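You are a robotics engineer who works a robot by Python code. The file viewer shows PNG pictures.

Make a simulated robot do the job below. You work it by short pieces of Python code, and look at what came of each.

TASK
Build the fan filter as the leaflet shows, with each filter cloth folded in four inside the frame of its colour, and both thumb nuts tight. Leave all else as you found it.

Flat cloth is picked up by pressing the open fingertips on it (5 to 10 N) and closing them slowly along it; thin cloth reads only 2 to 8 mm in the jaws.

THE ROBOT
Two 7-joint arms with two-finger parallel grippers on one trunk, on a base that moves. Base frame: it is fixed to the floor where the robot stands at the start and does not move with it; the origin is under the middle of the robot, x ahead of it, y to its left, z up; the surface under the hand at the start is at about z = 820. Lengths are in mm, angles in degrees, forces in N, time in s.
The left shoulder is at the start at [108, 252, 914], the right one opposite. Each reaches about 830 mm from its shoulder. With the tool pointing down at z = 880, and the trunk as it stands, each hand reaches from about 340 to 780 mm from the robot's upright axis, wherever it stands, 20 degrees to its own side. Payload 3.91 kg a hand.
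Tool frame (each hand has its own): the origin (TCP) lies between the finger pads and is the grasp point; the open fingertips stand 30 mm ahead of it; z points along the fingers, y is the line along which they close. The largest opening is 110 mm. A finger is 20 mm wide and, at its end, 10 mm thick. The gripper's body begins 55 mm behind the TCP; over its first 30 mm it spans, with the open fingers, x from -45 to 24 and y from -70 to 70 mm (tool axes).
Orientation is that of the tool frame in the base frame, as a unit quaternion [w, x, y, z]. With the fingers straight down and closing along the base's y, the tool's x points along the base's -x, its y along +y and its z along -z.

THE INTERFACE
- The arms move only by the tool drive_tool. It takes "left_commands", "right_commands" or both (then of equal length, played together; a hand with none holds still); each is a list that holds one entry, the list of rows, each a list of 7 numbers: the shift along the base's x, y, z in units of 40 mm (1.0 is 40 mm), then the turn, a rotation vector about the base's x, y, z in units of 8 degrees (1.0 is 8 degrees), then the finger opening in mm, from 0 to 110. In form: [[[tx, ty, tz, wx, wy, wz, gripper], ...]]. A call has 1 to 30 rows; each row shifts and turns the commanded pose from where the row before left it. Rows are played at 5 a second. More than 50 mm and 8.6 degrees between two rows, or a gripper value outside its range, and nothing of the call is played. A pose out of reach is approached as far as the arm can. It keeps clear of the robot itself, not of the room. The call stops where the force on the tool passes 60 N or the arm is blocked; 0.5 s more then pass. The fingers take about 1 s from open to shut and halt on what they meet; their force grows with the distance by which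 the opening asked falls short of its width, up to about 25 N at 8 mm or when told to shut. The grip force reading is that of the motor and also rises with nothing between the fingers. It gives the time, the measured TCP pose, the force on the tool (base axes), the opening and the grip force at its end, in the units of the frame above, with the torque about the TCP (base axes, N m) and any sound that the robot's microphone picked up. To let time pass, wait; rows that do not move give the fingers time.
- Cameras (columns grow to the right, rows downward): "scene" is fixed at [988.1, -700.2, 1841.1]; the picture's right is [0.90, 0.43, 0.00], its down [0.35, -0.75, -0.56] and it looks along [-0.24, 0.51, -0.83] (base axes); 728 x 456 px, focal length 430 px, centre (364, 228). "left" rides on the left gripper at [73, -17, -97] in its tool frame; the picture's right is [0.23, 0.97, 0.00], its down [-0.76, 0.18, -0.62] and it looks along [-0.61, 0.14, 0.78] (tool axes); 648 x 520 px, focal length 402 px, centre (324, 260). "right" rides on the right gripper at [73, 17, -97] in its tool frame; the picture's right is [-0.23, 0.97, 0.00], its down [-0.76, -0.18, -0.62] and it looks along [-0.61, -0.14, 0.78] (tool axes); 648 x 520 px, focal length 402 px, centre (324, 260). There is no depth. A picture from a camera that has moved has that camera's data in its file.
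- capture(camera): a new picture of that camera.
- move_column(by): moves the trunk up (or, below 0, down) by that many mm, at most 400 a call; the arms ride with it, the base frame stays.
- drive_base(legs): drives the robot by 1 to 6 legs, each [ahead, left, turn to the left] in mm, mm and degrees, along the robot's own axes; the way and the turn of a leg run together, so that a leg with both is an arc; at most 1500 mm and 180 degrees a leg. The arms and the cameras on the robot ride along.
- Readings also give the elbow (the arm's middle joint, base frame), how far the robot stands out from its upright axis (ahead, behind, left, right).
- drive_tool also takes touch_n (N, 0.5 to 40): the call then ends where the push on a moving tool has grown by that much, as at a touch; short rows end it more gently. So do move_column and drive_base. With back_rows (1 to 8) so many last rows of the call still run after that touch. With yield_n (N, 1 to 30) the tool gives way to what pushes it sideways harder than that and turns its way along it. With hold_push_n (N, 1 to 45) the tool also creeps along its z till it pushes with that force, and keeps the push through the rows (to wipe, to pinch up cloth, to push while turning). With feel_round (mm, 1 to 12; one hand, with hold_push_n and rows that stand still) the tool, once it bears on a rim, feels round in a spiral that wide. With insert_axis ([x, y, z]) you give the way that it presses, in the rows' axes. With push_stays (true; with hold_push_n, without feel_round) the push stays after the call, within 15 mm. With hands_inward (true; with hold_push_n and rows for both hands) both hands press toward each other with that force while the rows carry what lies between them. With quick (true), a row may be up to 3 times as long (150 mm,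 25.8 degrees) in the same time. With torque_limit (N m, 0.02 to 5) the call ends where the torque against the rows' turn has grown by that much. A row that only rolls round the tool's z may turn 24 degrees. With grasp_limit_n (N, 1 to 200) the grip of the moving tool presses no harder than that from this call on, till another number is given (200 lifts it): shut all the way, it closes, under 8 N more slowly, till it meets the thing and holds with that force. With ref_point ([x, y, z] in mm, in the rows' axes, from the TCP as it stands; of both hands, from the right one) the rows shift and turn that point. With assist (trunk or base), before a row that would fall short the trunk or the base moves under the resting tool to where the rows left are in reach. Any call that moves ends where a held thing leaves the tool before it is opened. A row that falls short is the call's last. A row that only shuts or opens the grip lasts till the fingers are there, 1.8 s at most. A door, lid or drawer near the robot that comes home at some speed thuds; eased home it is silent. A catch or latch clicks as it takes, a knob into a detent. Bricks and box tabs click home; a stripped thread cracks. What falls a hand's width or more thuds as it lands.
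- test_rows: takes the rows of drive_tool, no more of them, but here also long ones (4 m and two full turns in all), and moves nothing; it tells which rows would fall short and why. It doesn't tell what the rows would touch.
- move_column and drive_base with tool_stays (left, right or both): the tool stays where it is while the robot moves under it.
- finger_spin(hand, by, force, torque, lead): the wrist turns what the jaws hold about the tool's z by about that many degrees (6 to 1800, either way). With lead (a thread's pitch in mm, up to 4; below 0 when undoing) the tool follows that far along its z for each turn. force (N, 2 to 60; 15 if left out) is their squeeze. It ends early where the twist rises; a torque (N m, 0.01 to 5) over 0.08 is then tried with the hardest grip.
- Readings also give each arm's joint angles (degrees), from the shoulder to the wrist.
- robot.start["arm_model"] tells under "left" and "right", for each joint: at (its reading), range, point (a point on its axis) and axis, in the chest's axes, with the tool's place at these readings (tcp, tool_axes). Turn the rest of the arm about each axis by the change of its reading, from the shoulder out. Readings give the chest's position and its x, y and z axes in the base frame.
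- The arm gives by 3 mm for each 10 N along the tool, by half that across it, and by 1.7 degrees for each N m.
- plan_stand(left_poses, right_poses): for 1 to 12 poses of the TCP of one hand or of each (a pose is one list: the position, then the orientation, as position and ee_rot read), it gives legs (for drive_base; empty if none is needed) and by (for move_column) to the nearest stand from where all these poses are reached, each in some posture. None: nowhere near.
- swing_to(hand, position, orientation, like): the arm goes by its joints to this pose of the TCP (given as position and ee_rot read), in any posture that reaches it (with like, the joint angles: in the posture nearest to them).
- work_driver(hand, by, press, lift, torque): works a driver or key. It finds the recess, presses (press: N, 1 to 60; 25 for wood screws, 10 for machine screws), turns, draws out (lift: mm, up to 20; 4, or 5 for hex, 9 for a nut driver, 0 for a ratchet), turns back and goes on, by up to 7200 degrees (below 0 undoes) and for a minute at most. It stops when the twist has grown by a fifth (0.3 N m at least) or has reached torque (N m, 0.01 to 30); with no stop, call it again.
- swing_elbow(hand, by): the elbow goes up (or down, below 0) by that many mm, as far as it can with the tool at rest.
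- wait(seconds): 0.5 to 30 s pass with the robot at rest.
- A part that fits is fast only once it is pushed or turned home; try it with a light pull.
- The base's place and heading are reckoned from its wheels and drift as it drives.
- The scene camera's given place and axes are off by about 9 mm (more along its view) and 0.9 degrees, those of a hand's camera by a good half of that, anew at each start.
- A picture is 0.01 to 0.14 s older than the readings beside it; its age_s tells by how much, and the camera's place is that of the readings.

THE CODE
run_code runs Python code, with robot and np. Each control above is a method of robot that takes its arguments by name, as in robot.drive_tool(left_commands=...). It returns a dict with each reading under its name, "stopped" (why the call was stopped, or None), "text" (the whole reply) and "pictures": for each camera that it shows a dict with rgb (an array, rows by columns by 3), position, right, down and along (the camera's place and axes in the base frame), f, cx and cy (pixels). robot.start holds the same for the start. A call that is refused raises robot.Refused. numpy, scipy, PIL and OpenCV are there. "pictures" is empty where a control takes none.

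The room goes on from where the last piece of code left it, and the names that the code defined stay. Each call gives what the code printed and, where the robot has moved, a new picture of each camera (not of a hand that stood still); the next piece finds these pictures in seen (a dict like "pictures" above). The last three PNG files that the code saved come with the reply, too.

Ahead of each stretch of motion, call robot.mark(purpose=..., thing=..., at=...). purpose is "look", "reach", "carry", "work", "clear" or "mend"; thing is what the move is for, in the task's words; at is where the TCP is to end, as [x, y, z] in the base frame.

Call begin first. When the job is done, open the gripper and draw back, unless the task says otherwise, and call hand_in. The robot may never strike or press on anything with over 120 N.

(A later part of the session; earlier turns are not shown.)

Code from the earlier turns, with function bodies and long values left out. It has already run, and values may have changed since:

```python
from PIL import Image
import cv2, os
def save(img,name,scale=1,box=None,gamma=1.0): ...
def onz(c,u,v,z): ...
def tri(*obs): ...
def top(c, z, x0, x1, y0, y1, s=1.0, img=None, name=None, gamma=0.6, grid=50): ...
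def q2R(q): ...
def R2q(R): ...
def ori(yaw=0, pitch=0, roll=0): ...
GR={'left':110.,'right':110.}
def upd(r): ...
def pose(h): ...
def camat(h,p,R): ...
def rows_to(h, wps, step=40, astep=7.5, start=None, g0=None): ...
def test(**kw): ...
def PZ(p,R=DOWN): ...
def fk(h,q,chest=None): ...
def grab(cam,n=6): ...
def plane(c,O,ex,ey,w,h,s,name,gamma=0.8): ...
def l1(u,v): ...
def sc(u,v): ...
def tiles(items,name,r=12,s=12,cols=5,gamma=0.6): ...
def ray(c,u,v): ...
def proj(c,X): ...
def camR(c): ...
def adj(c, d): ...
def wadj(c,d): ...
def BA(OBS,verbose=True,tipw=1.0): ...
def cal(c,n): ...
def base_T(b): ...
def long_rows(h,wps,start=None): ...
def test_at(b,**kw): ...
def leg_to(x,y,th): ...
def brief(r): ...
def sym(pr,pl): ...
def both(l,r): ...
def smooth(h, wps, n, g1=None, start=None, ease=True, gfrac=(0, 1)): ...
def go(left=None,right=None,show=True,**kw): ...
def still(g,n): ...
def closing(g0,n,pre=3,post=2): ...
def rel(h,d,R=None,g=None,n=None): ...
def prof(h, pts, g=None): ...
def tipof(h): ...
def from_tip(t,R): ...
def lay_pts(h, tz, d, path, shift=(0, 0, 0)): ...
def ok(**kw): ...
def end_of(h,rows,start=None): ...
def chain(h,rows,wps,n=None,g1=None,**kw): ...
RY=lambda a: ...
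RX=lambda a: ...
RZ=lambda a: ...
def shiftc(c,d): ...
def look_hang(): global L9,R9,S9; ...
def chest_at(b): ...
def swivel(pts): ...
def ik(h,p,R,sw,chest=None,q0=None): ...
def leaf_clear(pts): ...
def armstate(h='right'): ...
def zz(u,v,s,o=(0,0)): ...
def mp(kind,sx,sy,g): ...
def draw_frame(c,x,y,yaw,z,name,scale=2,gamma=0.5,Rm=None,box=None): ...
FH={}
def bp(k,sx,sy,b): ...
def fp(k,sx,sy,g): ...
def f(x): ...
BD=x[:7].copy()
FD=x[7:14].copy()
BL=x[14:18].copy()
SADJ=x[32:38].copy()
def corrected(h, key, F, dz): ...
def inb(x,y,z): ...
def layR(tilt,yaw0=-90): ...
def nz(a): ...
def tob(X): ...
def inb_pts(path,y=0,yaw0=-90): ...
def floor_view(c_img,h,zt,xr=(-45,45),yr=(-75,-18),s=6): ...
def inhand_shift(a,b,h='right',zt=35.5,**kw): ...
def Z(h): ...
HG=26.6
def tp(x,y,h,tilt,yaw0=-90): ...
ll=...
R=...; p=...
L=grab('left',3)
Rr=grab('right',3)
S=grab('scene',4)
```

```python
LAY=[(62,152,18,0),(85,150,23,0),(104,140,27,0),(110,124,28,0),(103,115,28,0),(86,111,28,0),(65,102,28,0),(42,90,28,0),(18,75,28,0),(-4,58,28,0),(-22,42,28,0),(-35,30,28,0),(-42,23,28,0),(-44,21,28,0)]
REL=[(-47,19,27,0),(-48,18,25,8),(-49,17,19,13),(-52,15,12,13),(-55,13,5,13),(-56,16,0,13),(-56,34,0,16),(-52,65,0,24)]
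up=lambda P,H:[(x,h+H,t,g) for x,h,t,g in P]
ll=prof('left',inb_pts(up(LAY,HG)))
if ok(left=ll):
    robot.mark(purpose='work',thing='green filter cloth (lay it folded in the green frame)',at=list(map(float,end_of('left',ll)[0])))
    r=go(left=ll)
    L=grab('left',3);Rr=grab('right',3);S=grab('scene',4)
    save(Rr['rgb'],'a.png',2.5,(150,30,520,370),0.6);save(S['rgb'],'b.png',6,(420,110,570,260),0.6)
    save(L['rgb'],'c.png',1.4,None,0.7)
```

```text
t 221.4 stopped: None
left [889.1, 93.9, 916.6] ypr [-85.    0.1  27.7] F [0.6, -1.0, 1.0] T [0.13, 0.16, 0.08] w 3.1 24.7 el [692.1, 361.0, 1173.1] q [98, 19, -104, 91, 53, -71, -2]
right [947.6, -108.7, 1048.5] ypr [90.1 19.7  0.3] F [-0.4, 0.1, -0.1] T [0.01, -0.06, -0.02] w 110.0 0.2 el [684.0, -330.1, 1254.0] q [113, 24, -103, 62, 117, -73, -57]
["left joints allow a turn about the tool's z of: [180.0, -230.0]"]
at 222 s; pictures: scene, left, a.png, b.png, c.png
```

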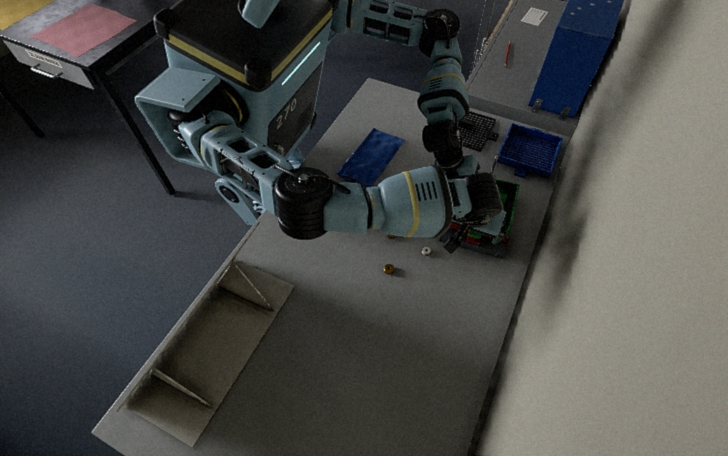

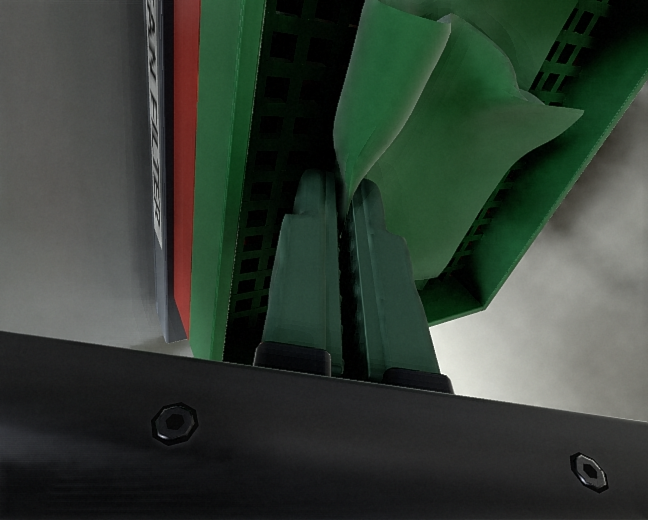

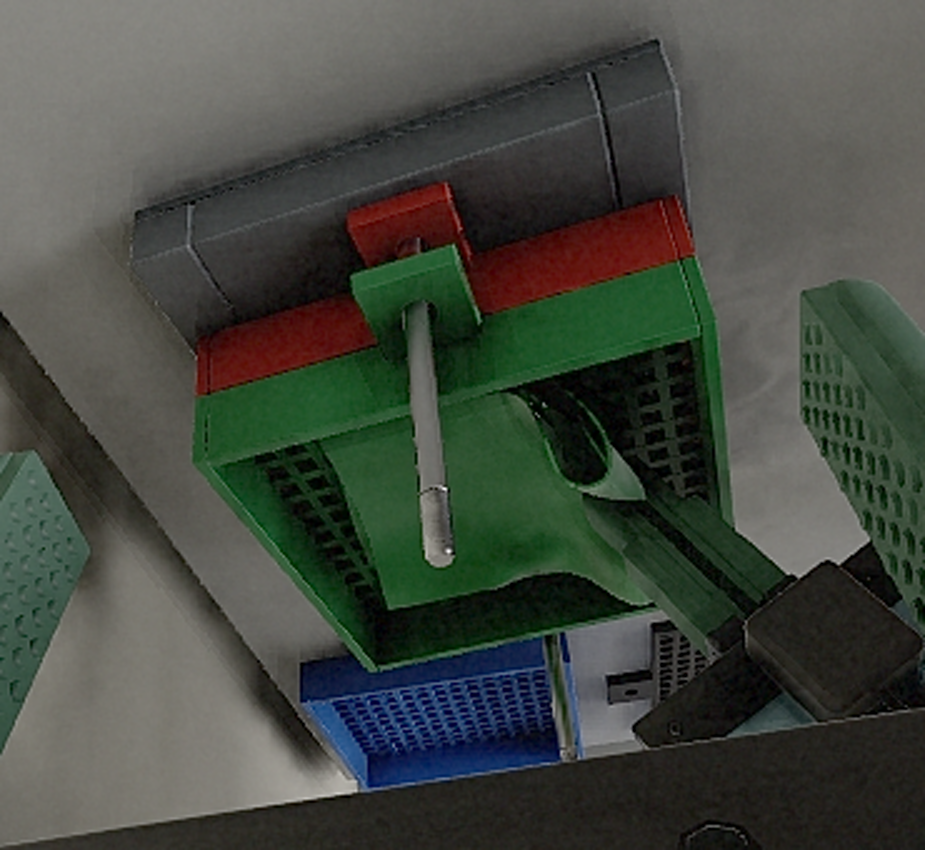

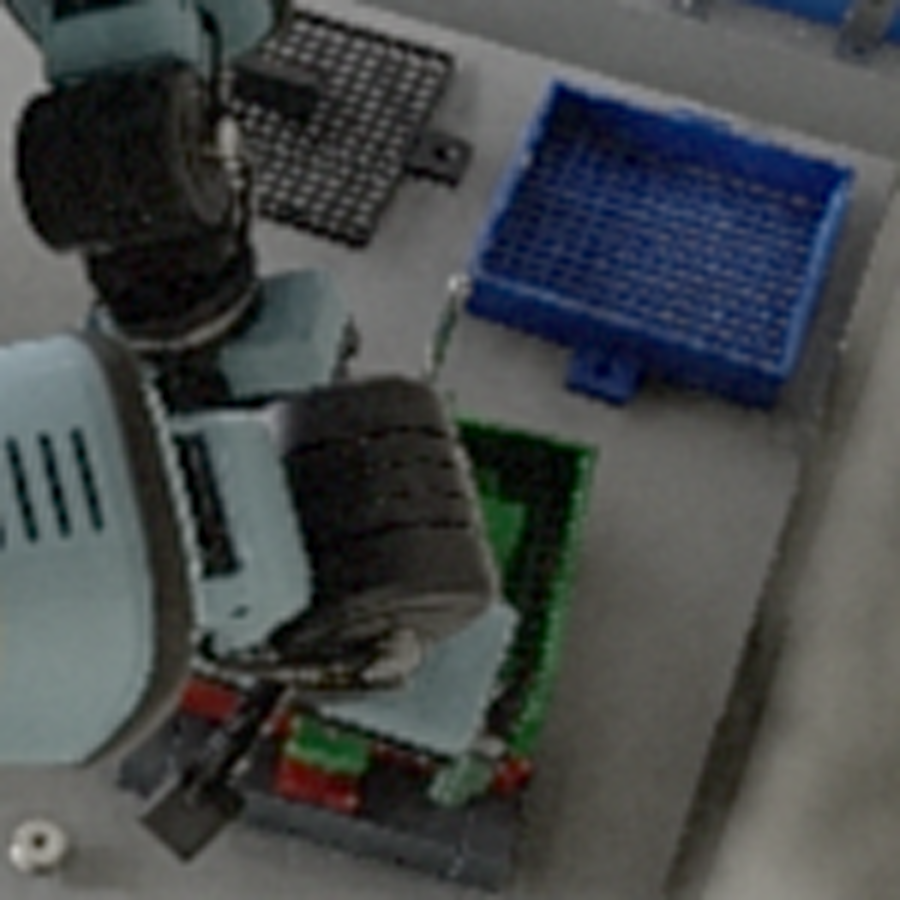

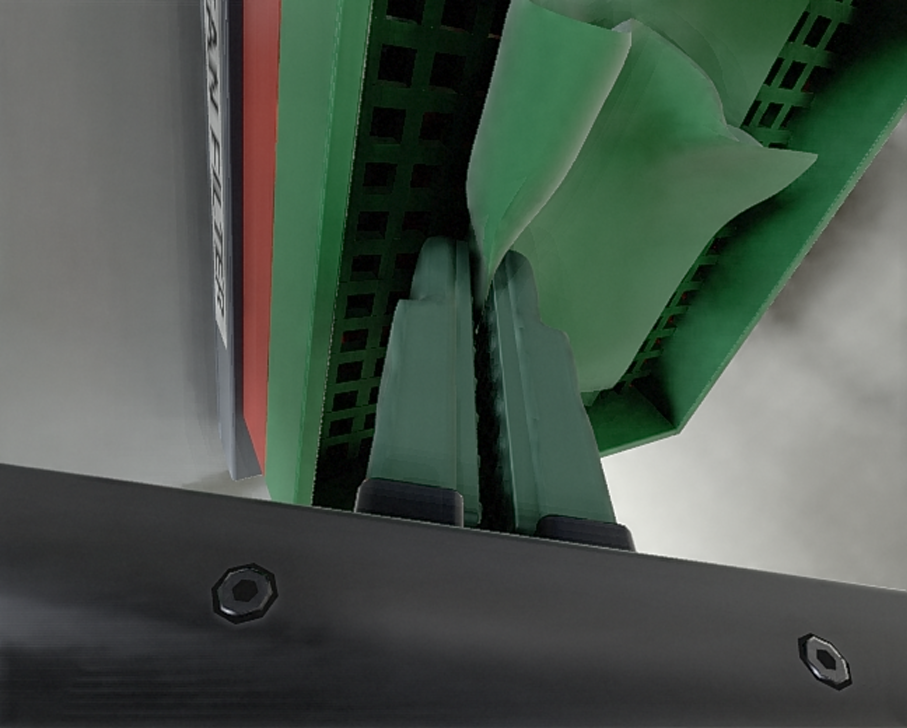

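```python
ll=prof('left',inb_pts(up(REL,HG)))
if ok(left=ll):
    robot.mark(purpose='clear',thing='green filter cloth',at=list(map(float,end_of('left',ll)[0])))
    r=go(left=ll)
    L=grab('left',3);Rr=grab('right',3);S=grab('scene',4)
    save(Rr['rgb'],'a.png',3.5,(210,120,470,320),0.6);save(S['rgb'],'b.png',6,(420,110,570,260),0.6)
    save(L['rgb'],'c.png',1.6,None,0.7)
```

```text
t 223.6 stopped: None
left [895.7, 94.6, 964.7] ypr [-85.1  -0.2   0.1] F [1.6, -1.7, 1.1] T [0.25, 0.23, 0.0] w 23.9 0.0 el [699.9, 329.8, 1191.1] q [100, 14, -94, 69, 87, -84, -29]
right [947.4, -108.7, 1047.9] ypr [90.1 19.7  0.3] F [-0.4, 0.7, -0.2] T [-0.07, -0.05, -0.01] w 110.0 0.0 el [684.0, -330.1, 1254.0] q [113, 24, -103, 61, 117, -73, -57]
["left joints allow a turn about the tool's z of: [140.0, -200.0]"]
at 224 s; pictures: scene, left, a.png, b.png, c.png
```

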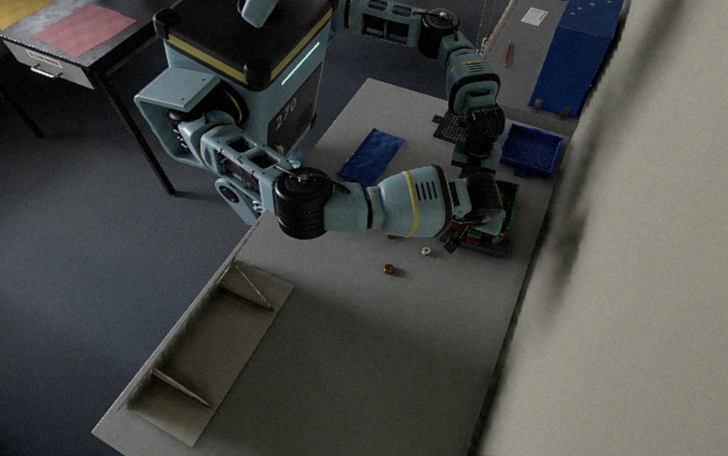

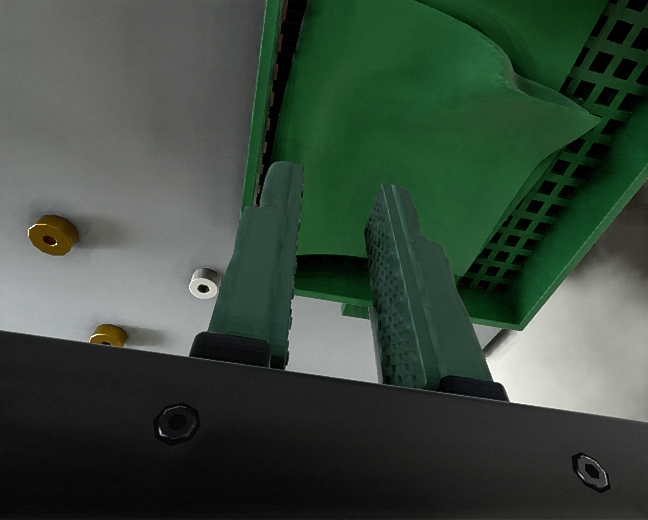

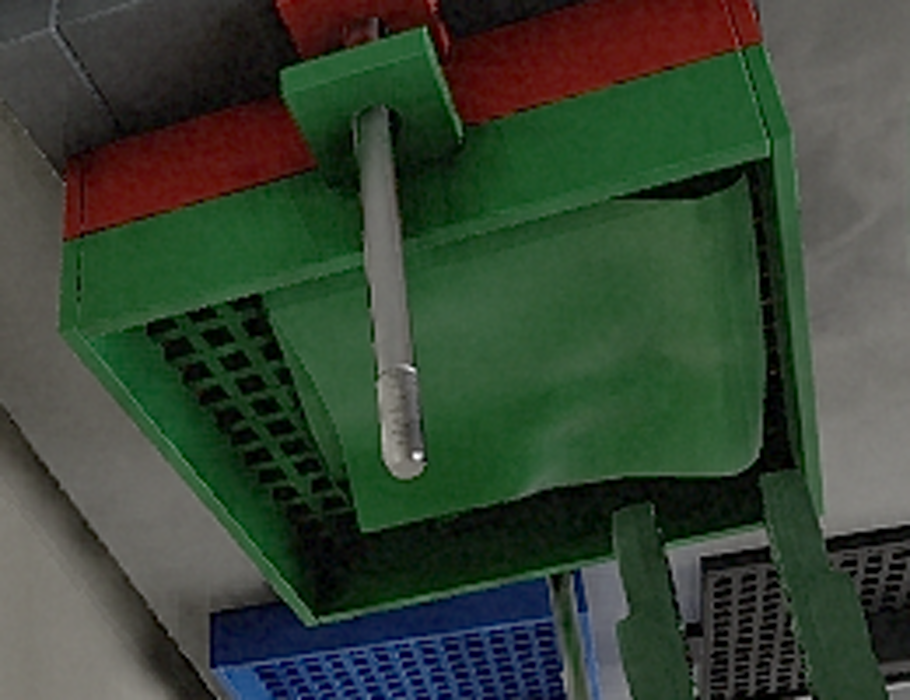

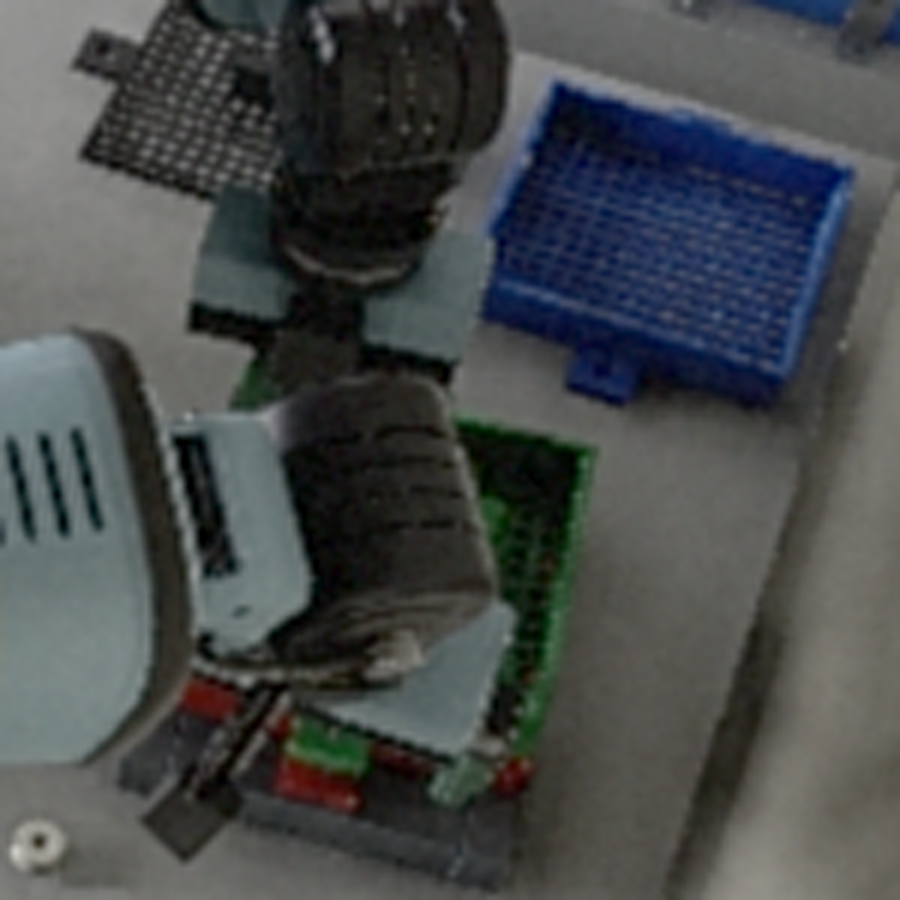

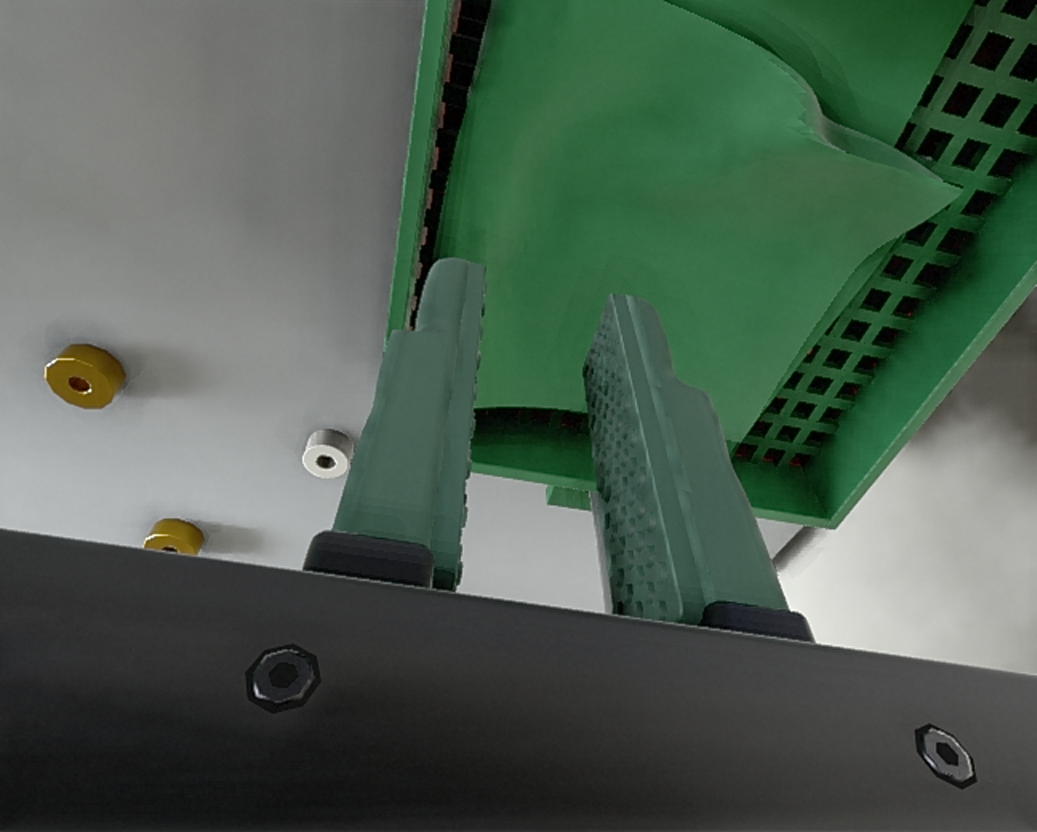

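```python
L23,R23=L,Rr
def topb(c,h,name,s=4,half=100,gamma=0.6,off=(0,0,0)):
    xs=np.arange(half,-half,-1/s);ys=np.arange(half,-half,-1/s);Y,X=np.meshgrid(ys,xs)
    W=RZ(BL[3]).apply(np.stack([X,Y,np.full_like(X,h)],-1).reshape(-1,3))+BL[:3]+np.array(off)
    uv=proj(c,W.reshape(*X.shape,3)).astype(np.float32)
    o=cv2.remap(np.asarray(c['rgb'],np.float32),uv[...,0],uv[...,1],cv2.INTER_CUBIC)
    o=(255*(np.clip(o,0,255)/255)**gamma).astype(np.uint8).copy();ov=o.copy()
    for v in range(-half//20*20,half+1,20):
        k=int((half-v)*s);cv2.line(ov,(0,k),(o.shape[1],k),(255,255,0),1);cv2.line(ov,(k,0),(k,o.shape[0]),(255,255,0),1)
    o=cv2.addWeighted(ov,.25,o,.75,0)
    for v in range(-half//20*20,half+1,20):
        k=int((half-v)*s);cv2.putText(o,str(v),(0,k-2),0,.4,(255,255,0),1);cv2.putText(o,str(v),(k+1,10),0,.4,(255,255,0),1)
    Image.fromarray(o).save(name)
topb(cal(L,'left'),HG+8,'a.png');topb(cal(Rr,'right'),HG+8,'b.png',off=(4,0,5))
cl,cr=cal(L,'left'),dict(cal(Rr,'right'));cr['position']=np.array(cr['position'])-[4,0,5]
for nm,a,b in [('rim far-left',None,(312,622)),('corner',(600,119),(365,530))]:
    ub=zz(*b,3.5,(210,120))
    if a: X,e=tri((cl,*a),(cr,*ub));print(nm,tob(X),e)
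    else: print(nm,tob(onz(cr,*ub,BL[2]+53.2)))
```

```text
rim far-left [83.43667499 89.02706087 53.2       ]
corner [46.70207768 36.31482073 54.60282993] [array([3.3, 0.8]), array([ 0.8, -0.8])]
at 224 s; pictures: a.png, b.png
```

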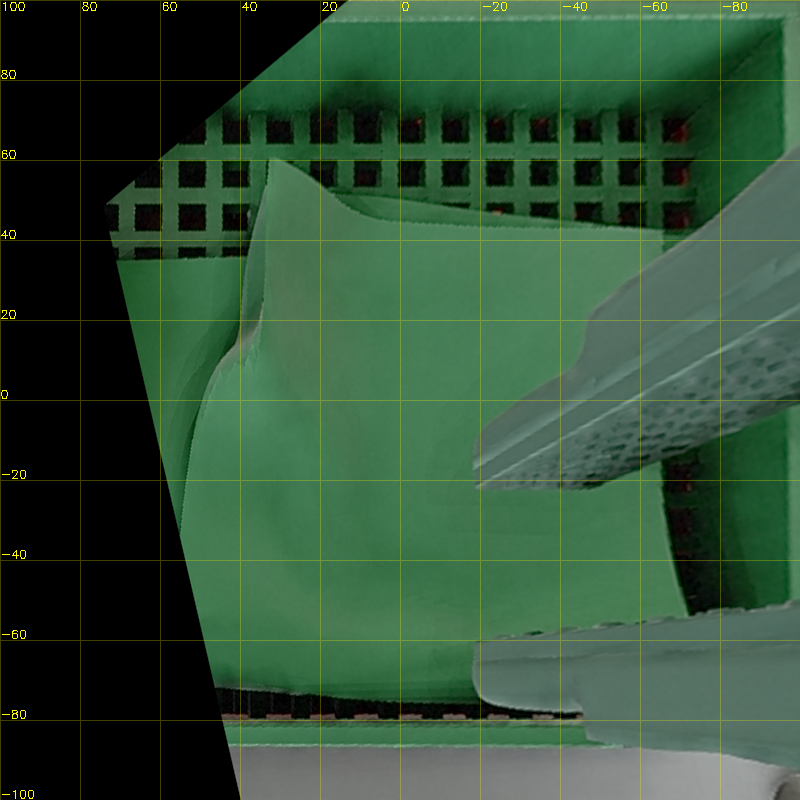

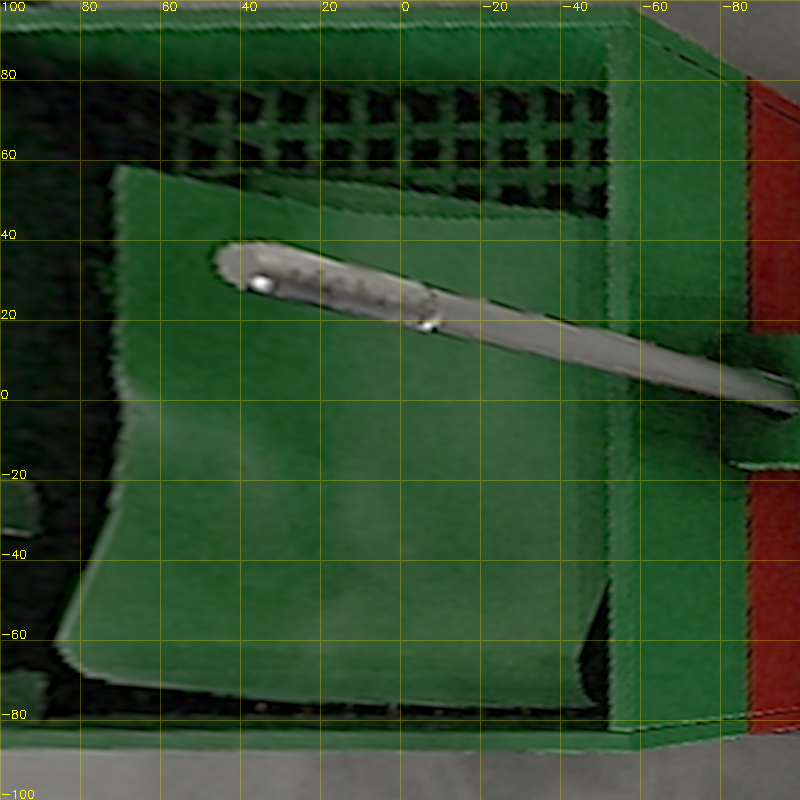

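```python
Rs=layR(0)
def tq(x,y,h,R=Rs): return from_tip(inb(x,y,h),R)
ll=smooth('left',[(tq(-10,-2,92),Rs),(tq(15,0,78),Rs),(tq(15,8,56),Rs)],5,34)
st=end_of('left',ll)
ll+=rows_to('left',[(tq(15,y,h),Rs,34,1) for y,h in[(18,47.5),(27,42.5),(35,40),(42,38.5),(47,37.3),(50,36.3),(50,35.3),(50,41),(49,58),(47,86),(47,118),(52,145),(62,160)]],start=st,g0=34)
if ok(left=ll):
    robot.mark(purpose='work',thing='green filter cloth (smooth it flat)',at=list(map(float,tq(15,50,36))))
    r=go(left=ll)
    L=grab('left',3);Rr=grab('right',3)
    topb(cal(L,'left'),HG+8,'a.png');topb(cal(Rr,'right'),HG+8,'b.png',off=(4,0,5))
    save(L['rgb'],'c.png',1.6,None,0.7)
```

```text
t 227.7 stopped: None
left [956.7, 162.1, 1033.2] ypr [-85.1   0.    0.2] F [1.7, -1.8, 1.2] T [0.26, 0.25, 0.0] w 34.0 0.1 el [700.9, 335.0, 1225.1] q [106, 14, -91, 54, 91, -90, -45]
right [947.5, -108.5, 1048.1] ypr [90.1 19.7  0.3] F [-0.2, -0.3, -0.9] T [0.08, -0.02, 0.0] w 110.0 0.0 el [684.0, -330.1, 1254.0] q [113, 24, -103, 61, 117, -73, -57]
["left joints allow a turn about the tool's z of: [120.0, -210.0]"]
at 228 s; pictures: scene, left, a.png, b.png, c.png
```

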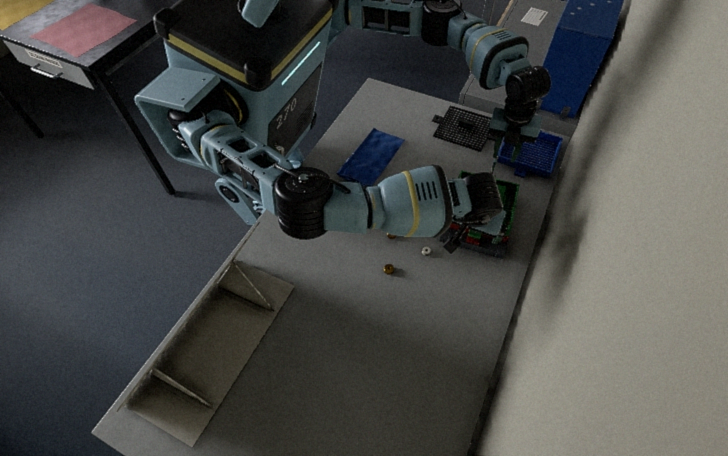

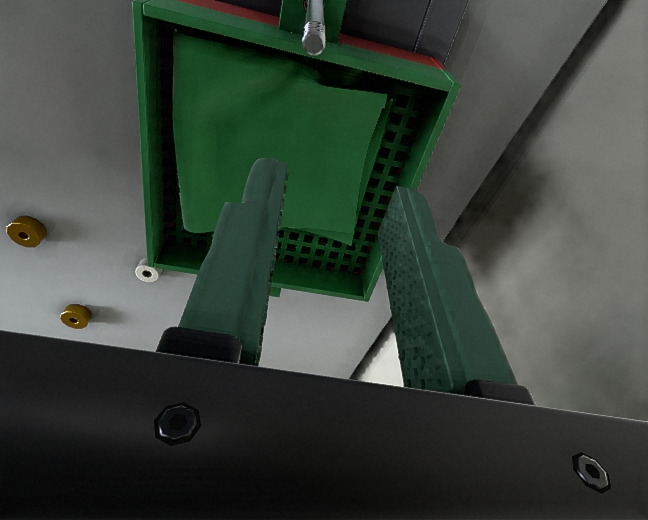

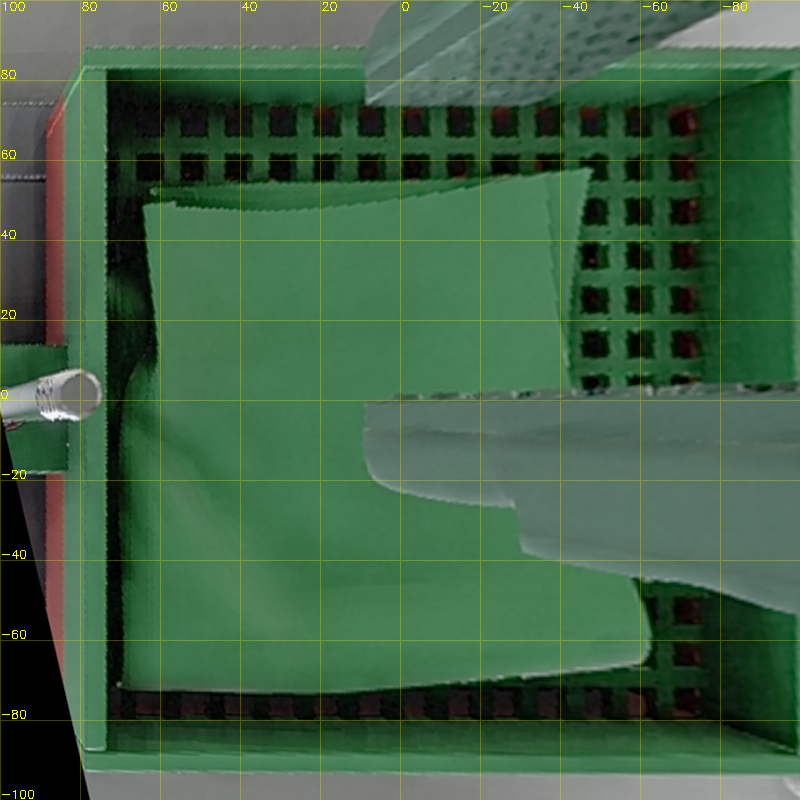

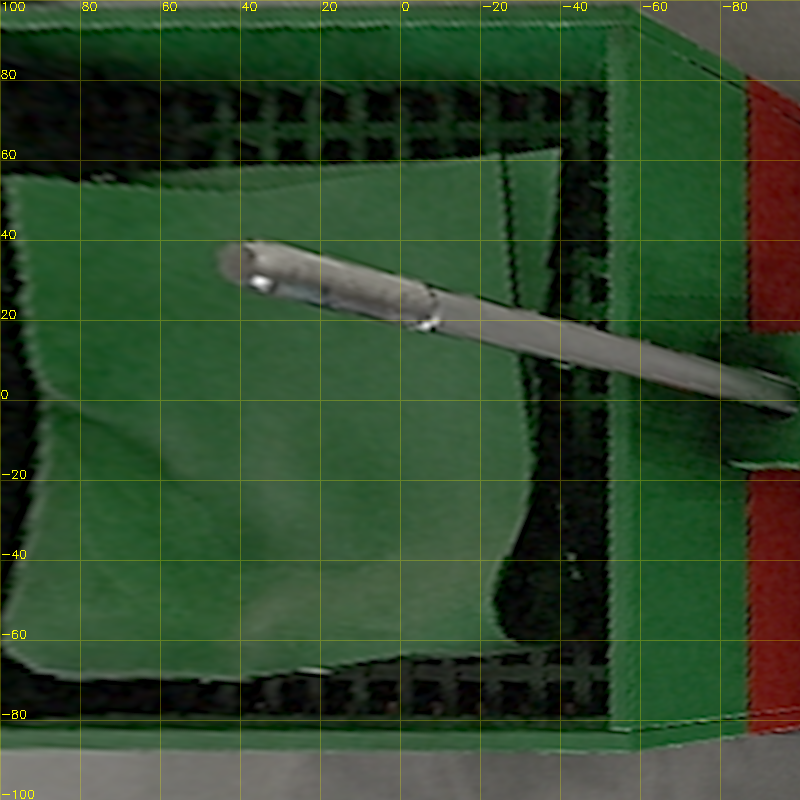

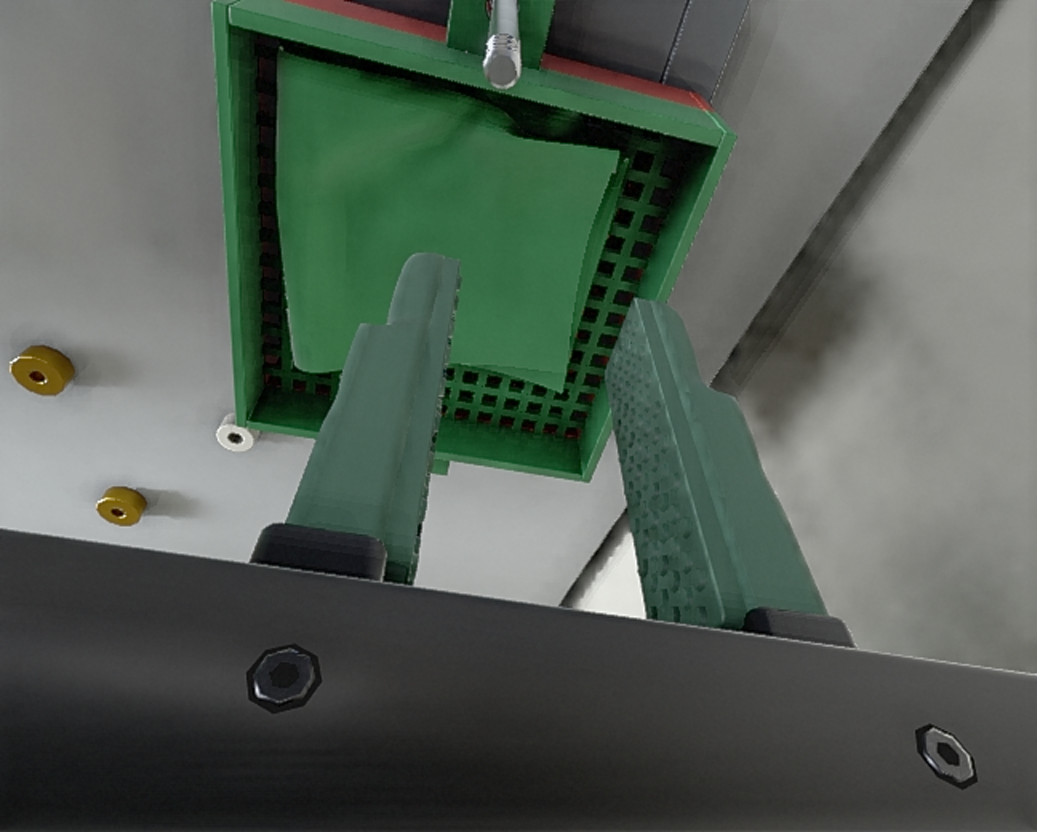

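```python
print(pose('left')[0],pose('right')[0],GR)
print(FD,BD,FH if not isinstance(FH,dict) else {k:(type(v)) for k,v in FH.items()})
S=grab('scene',6);Rr=grab('right',4)
top(wadj(cal(S,'scene'),SADJ),817.5+26.6,660,1140,280,560,2.5,None,'a.png',0.6,20)
cr=dict(cal(Rr,'right'));cr['position']=np.array(cr['position'])-[4,0,5]
save(Rr['rgb'],'b.png',4,(250,250,530,370),0.6)
```

```text
[ 956.7  162.1 1033.2] [ 947.5 -108.5 1048.1] {'left': 34.0, 'right': 110.0}
[ 82.92919847  26.57470821   4.58513808  98.165934     6.66226337  15.84855129 113.56175186] [ 87.1068815  118.52845445  65.37987644  66.4861312   24.95126861 122.46546937  98.17068239] {'red': <class 'tuple'>}
at 228 s; pictures: a.png, b.png
```

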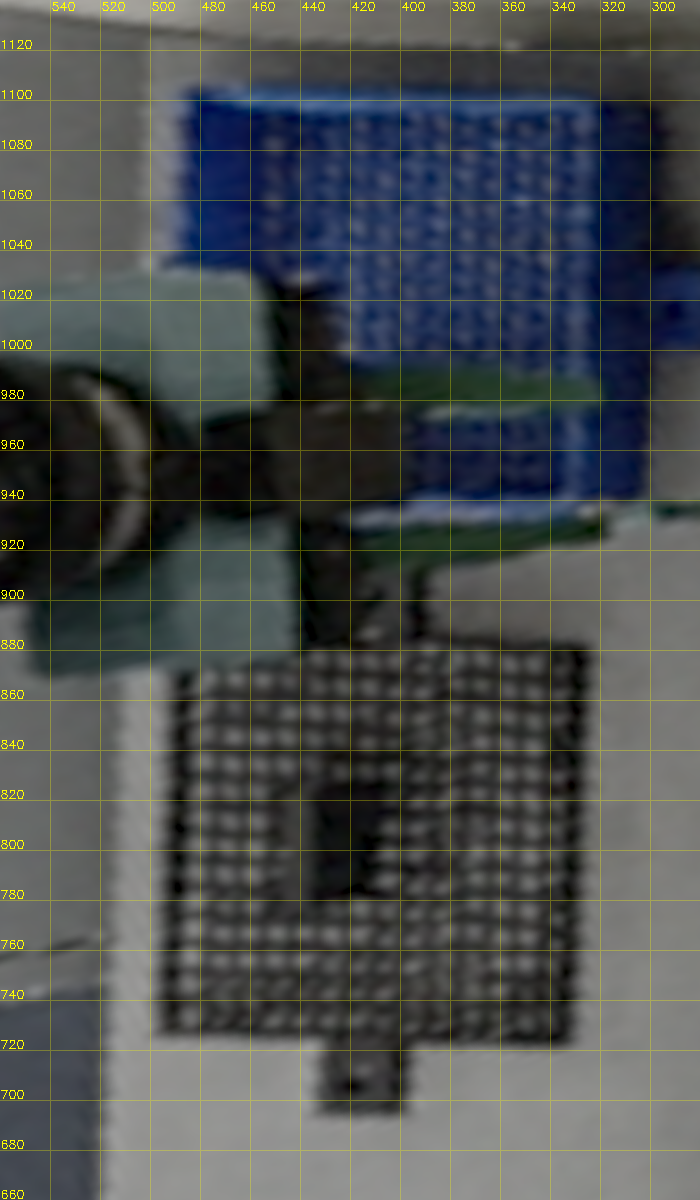

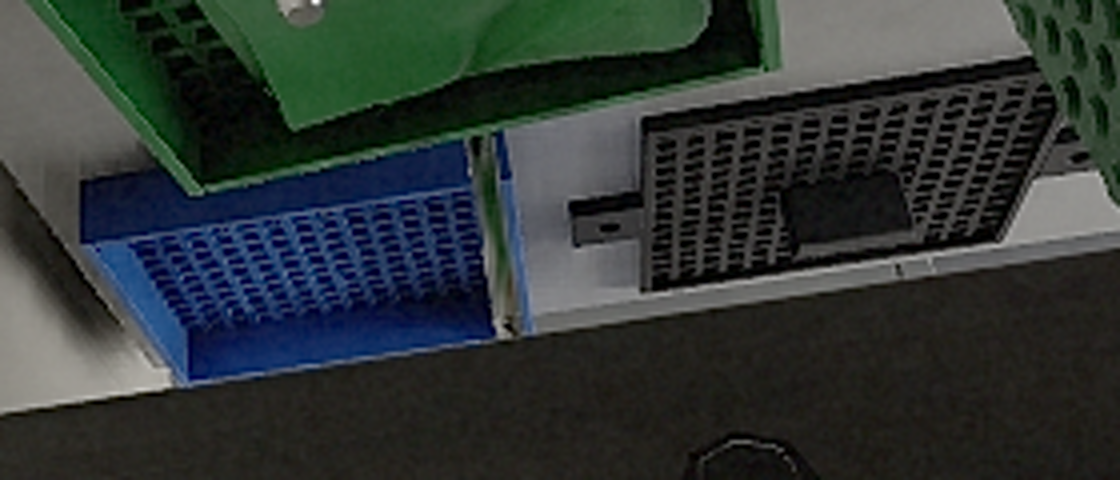

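```python
Rg=ori(-89)
ll=smooth('left',[((950,290,1040),ori(-87)),((933,405,1000),Rg),((933,413,925),Rg)],10,30)
if ok(left=ll):
    robot.mark(purpose='reach',thing='blue frame',at=[934,413,857])
    r=go(left=ll)
    L=grab('left',4);L24=L
    save(L['rgb'],'a.png',1.8,None,0.6)
    draw_frame(cal(L,'left'),1014,412,1,817.5,'b.png',2)
```

```text
t 230.1 stopped: None
left [933.6, 413.0, 925.1] ypr [-88.5  -0.2  -0.2] F [1.7, -1.5, 1.2] T [0.22, 0.23, 0.01] w 30.1 0.0 el [638.0, 476.8, 1175.0] q [96, 41, -91, 58, 88, -79, -71]
right [947.7, -108.7, 1048.6] ypr [90.1 19.7  0.3] F [-0.3, -0.2, -0.1] T [0.05, -0.03, -0.01] w 110.0 0.0 el [684.0, -330.1, 1255.0] q [113, 24, -103, 61, 117, -73, -57]
["left joints allow a turn about the tool's z of: [100.0, -240.0]"]
at 230 s; pictures: scene, left, a.png, b.png
```

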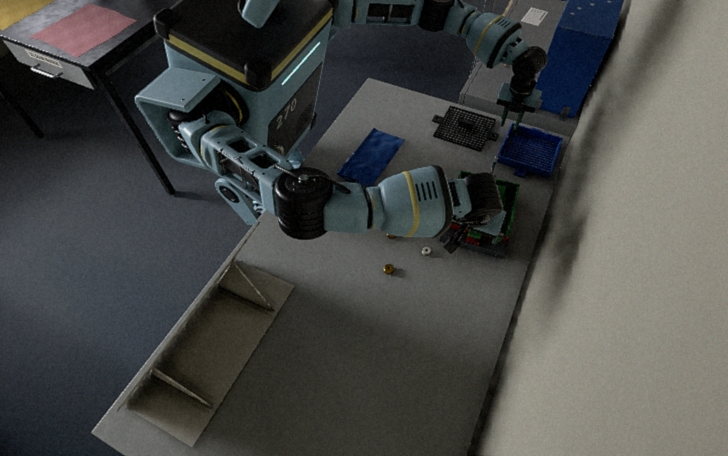

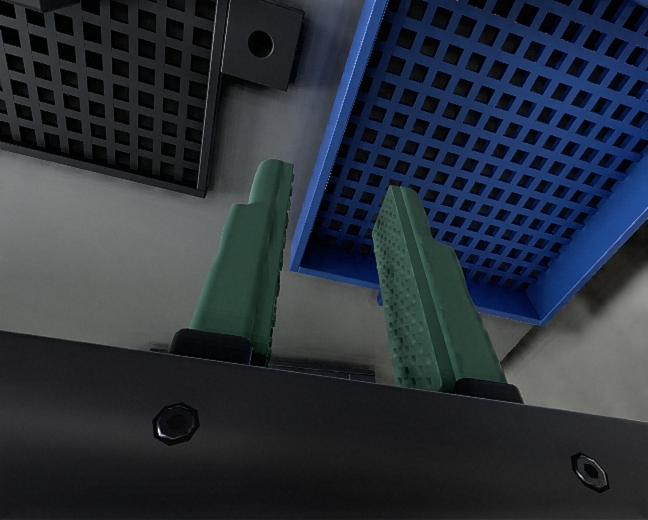

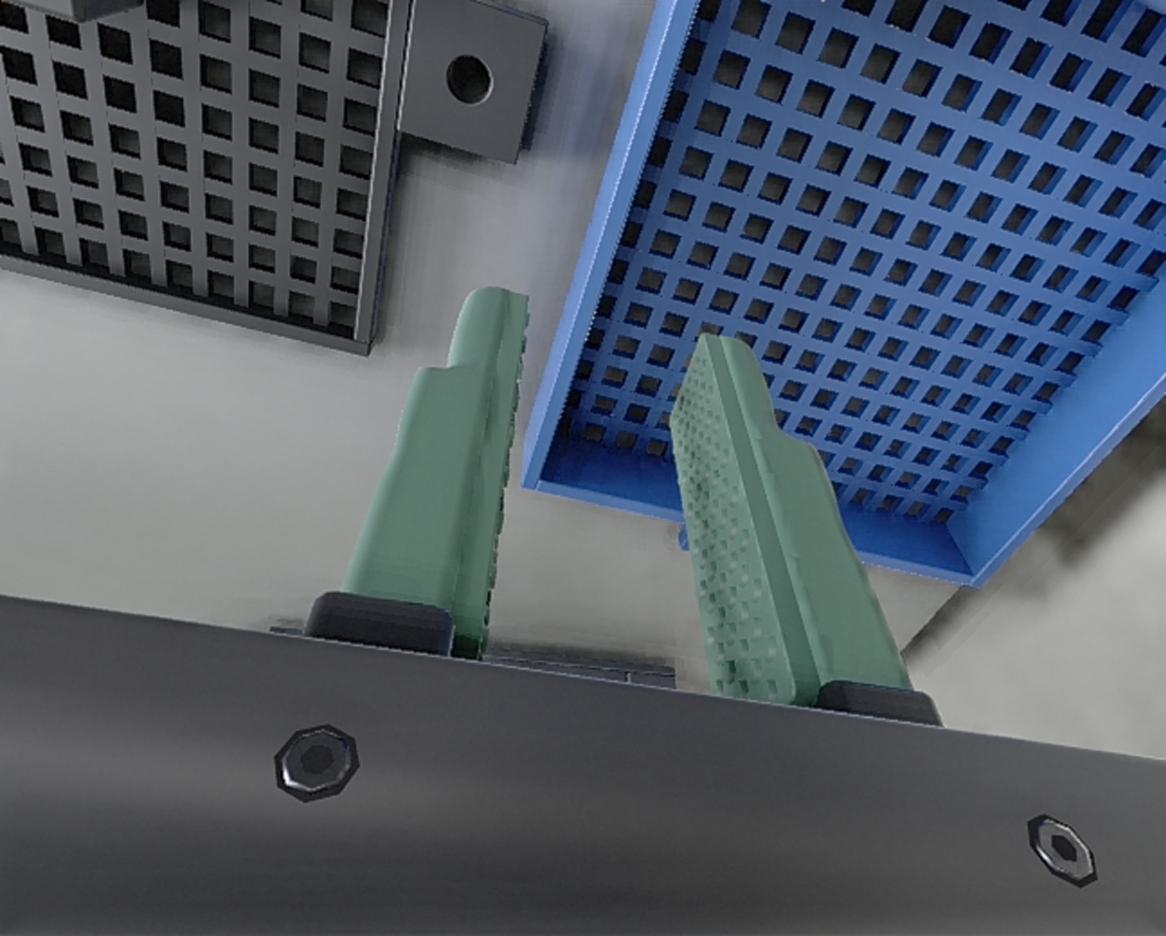

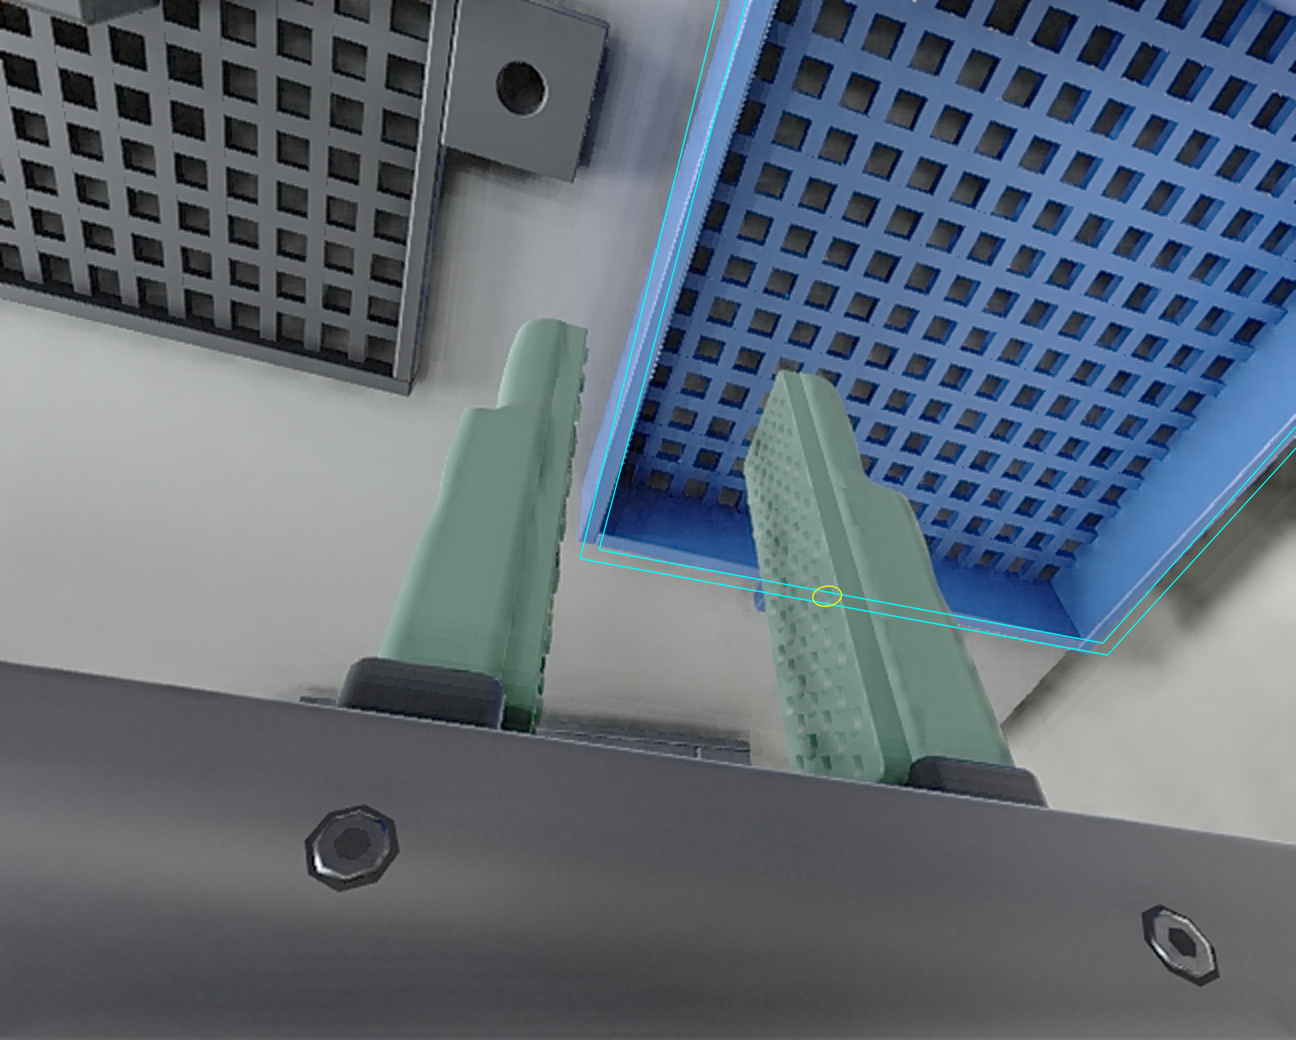

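```python
from scipy.optimize import least_squares
c=cal(L24,'left')
tiles([(c,*zz(524,487,1.8),'to-'),(c,*zz(976,587,1.8),'to+'),(c,*zz(540,481,1.8),'ti-'),(c,*zz(696,4,1.8),'in'),(c,*zz(1160,402,1.8),'far'),(c,*zz(469,79,1.8),'gh'),(c,*zz(369,355,1.8),'gc'),(c,*zz(517,163,1.8),'ge')],'a.png',r=10,s=14,cols=4)
for z in(841,844,847):
    a=onz(c,*zz(524,487,1.8),z);b=onz(c,*zz(976,587,1.8),z);e=onz(c,*zz(696,4,1.8),z);f=onz(c,*zz(540,481,1.8),z);g=onz(c,*zz(1160,402,1.8),z)
    print(z,a.round(1),b.round(1),np.linalg.norm(a-b).round(1),np.degrees(np.arctan2(*(b-a)[1::-1])).round(2),np.degrees(np.arctan2(*(e-f)[1::-1])).round(2),np.degrees(np.arctan2(*(g-b)[1::-1])).round(2),e.round(1))
```

```text
841 [932.2 331.7 841. ] [1094.   327.2  841. ] 161.9 -1.58 88.5 87.08 [939.9 465.6 841. ]
844 [931.9 334.3 844. ] [1090.8  329.9  844. ] 159.0 -1.58 88.5 87.08 [939.4 465.8 844. ]
847 [931.6 336.9 847. ] [1087.7  332.6  847. ] 156.2 -1.58 88.5 87.08 [939.  466.1 847. ]
at 230 s; pictures: a.png
```

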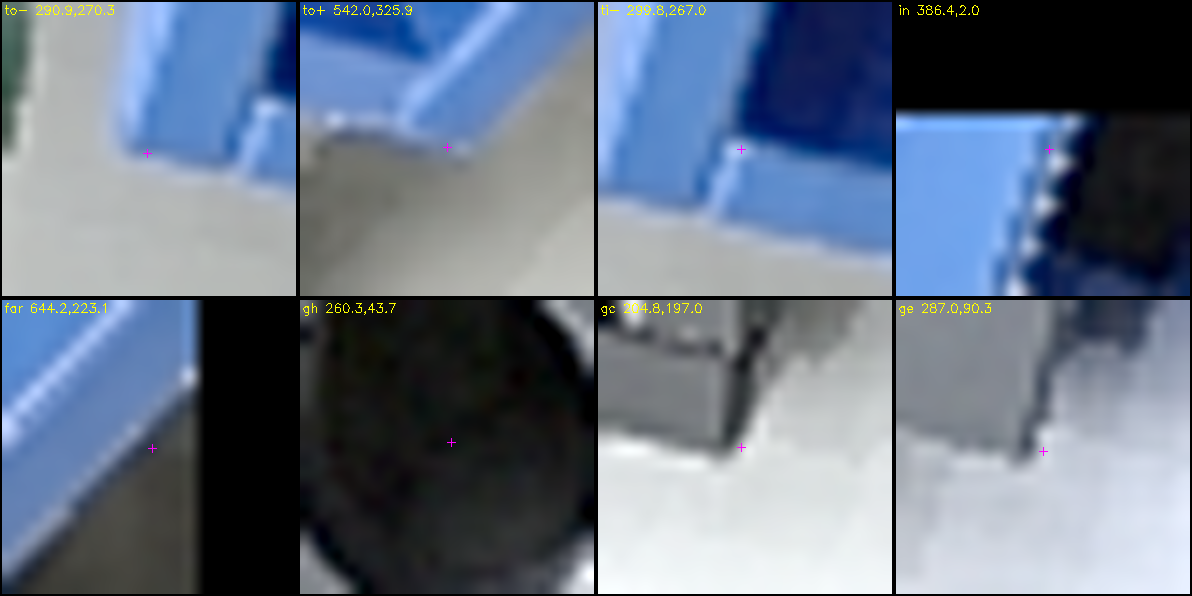

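```python
o=top(c,821,925,1100,320,480,5,None,'a.png',0.6,20)
g=top(c,821,990,1080,345,465,6,None,None,1.0,0).astype(np.float32)[...,2]
def pitch(v,s):
    v=v-np.polyval(np.polyfit(np.arange(len(v)),v,2),np.arange(len(v)));v=v*np.hanning(len(v))
    ps=np.linspace(10,12.5,501);A=[abs(np.sum(v*np.exp(-2j*np.pi*np.arange(len(v))/s/p))) for p in ps];return ps[np.argmax(A)]
print('blue',pitch(g.mean(1),6),pitch(g.mean(0),6))
g=top(c,821,810,875,365,450,6,None,None,1.0,0).astype(np.float32)[...,1]
print('grille',pitch(g.mean(1),6),pitch(g.mean(0),6))
print(c['position'],c['f'])
```

```text
blue 10.71 10.98
grille 11.13 11.120000000000001
[ 914.94518179  480.19696005 1010.87886215] 401.8
at 230 s; pictures: a.png
```

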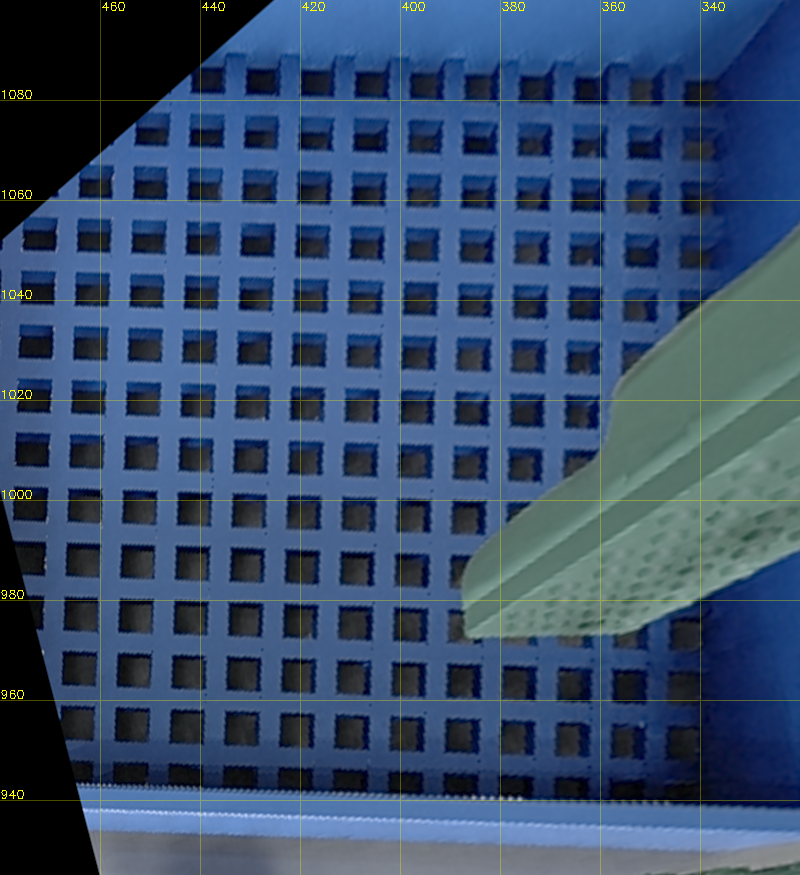

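```python
print('grille hole',onz(c,260.3,43.7,821.5),'ear corner',onz(c,285.5,91,821.5),'corner',onz(c,204,197.5,824))
Rg=ori(-91.7)
ll=smooth('left',[((936.2,413.5,900),Rg),((936.2,413.5,880),Rg),((936.2,413.5,855),Rg)],5,20)
if ok(left=ll):
    r=go(left=ll,show=False)
    L=grab('left',3);L25=L
    print(pose('left')[0],r['left_force'] if 'left_force' in r else '')
    brief(r)
    save(L['rgb'],'a.png',1.6,None,0.6)
```

```text
grille hole [896.21508438 436.3453044  821.5       ] ear corner [910.25832317 420.0445186  821.5       ] corner [878.44445944 355.5830258  824.        ]
[935.8 413.8 855.4] 
t 231.5 stopped: None
left [935.8, 413.8, 855.4] ypr [-92.2   0.1  -0.1] F [1.8, -2.1, 1.3] T [0.3, 0.23, 0.0] w 20.3 0.1 el [646.1, 453.1, 1142.1] q [90, 36, -93, 49, 89, -72, -79]
right [947.6, -108.6, 1048.6] ypr [90.1 19.7  0.3] F [-0.2, 0.2, 0.1] T [-0.02, -0.03, -0.01] w 110.0 0.0 el [684.0, -330.1, 1255.0] q [113, 24, -103, 61, 117, -73, -57]
["left joints allow a turn about the tool's z of: [90.0, -250.0]"]
at 231 s; pictures: scene, left, a.png
```

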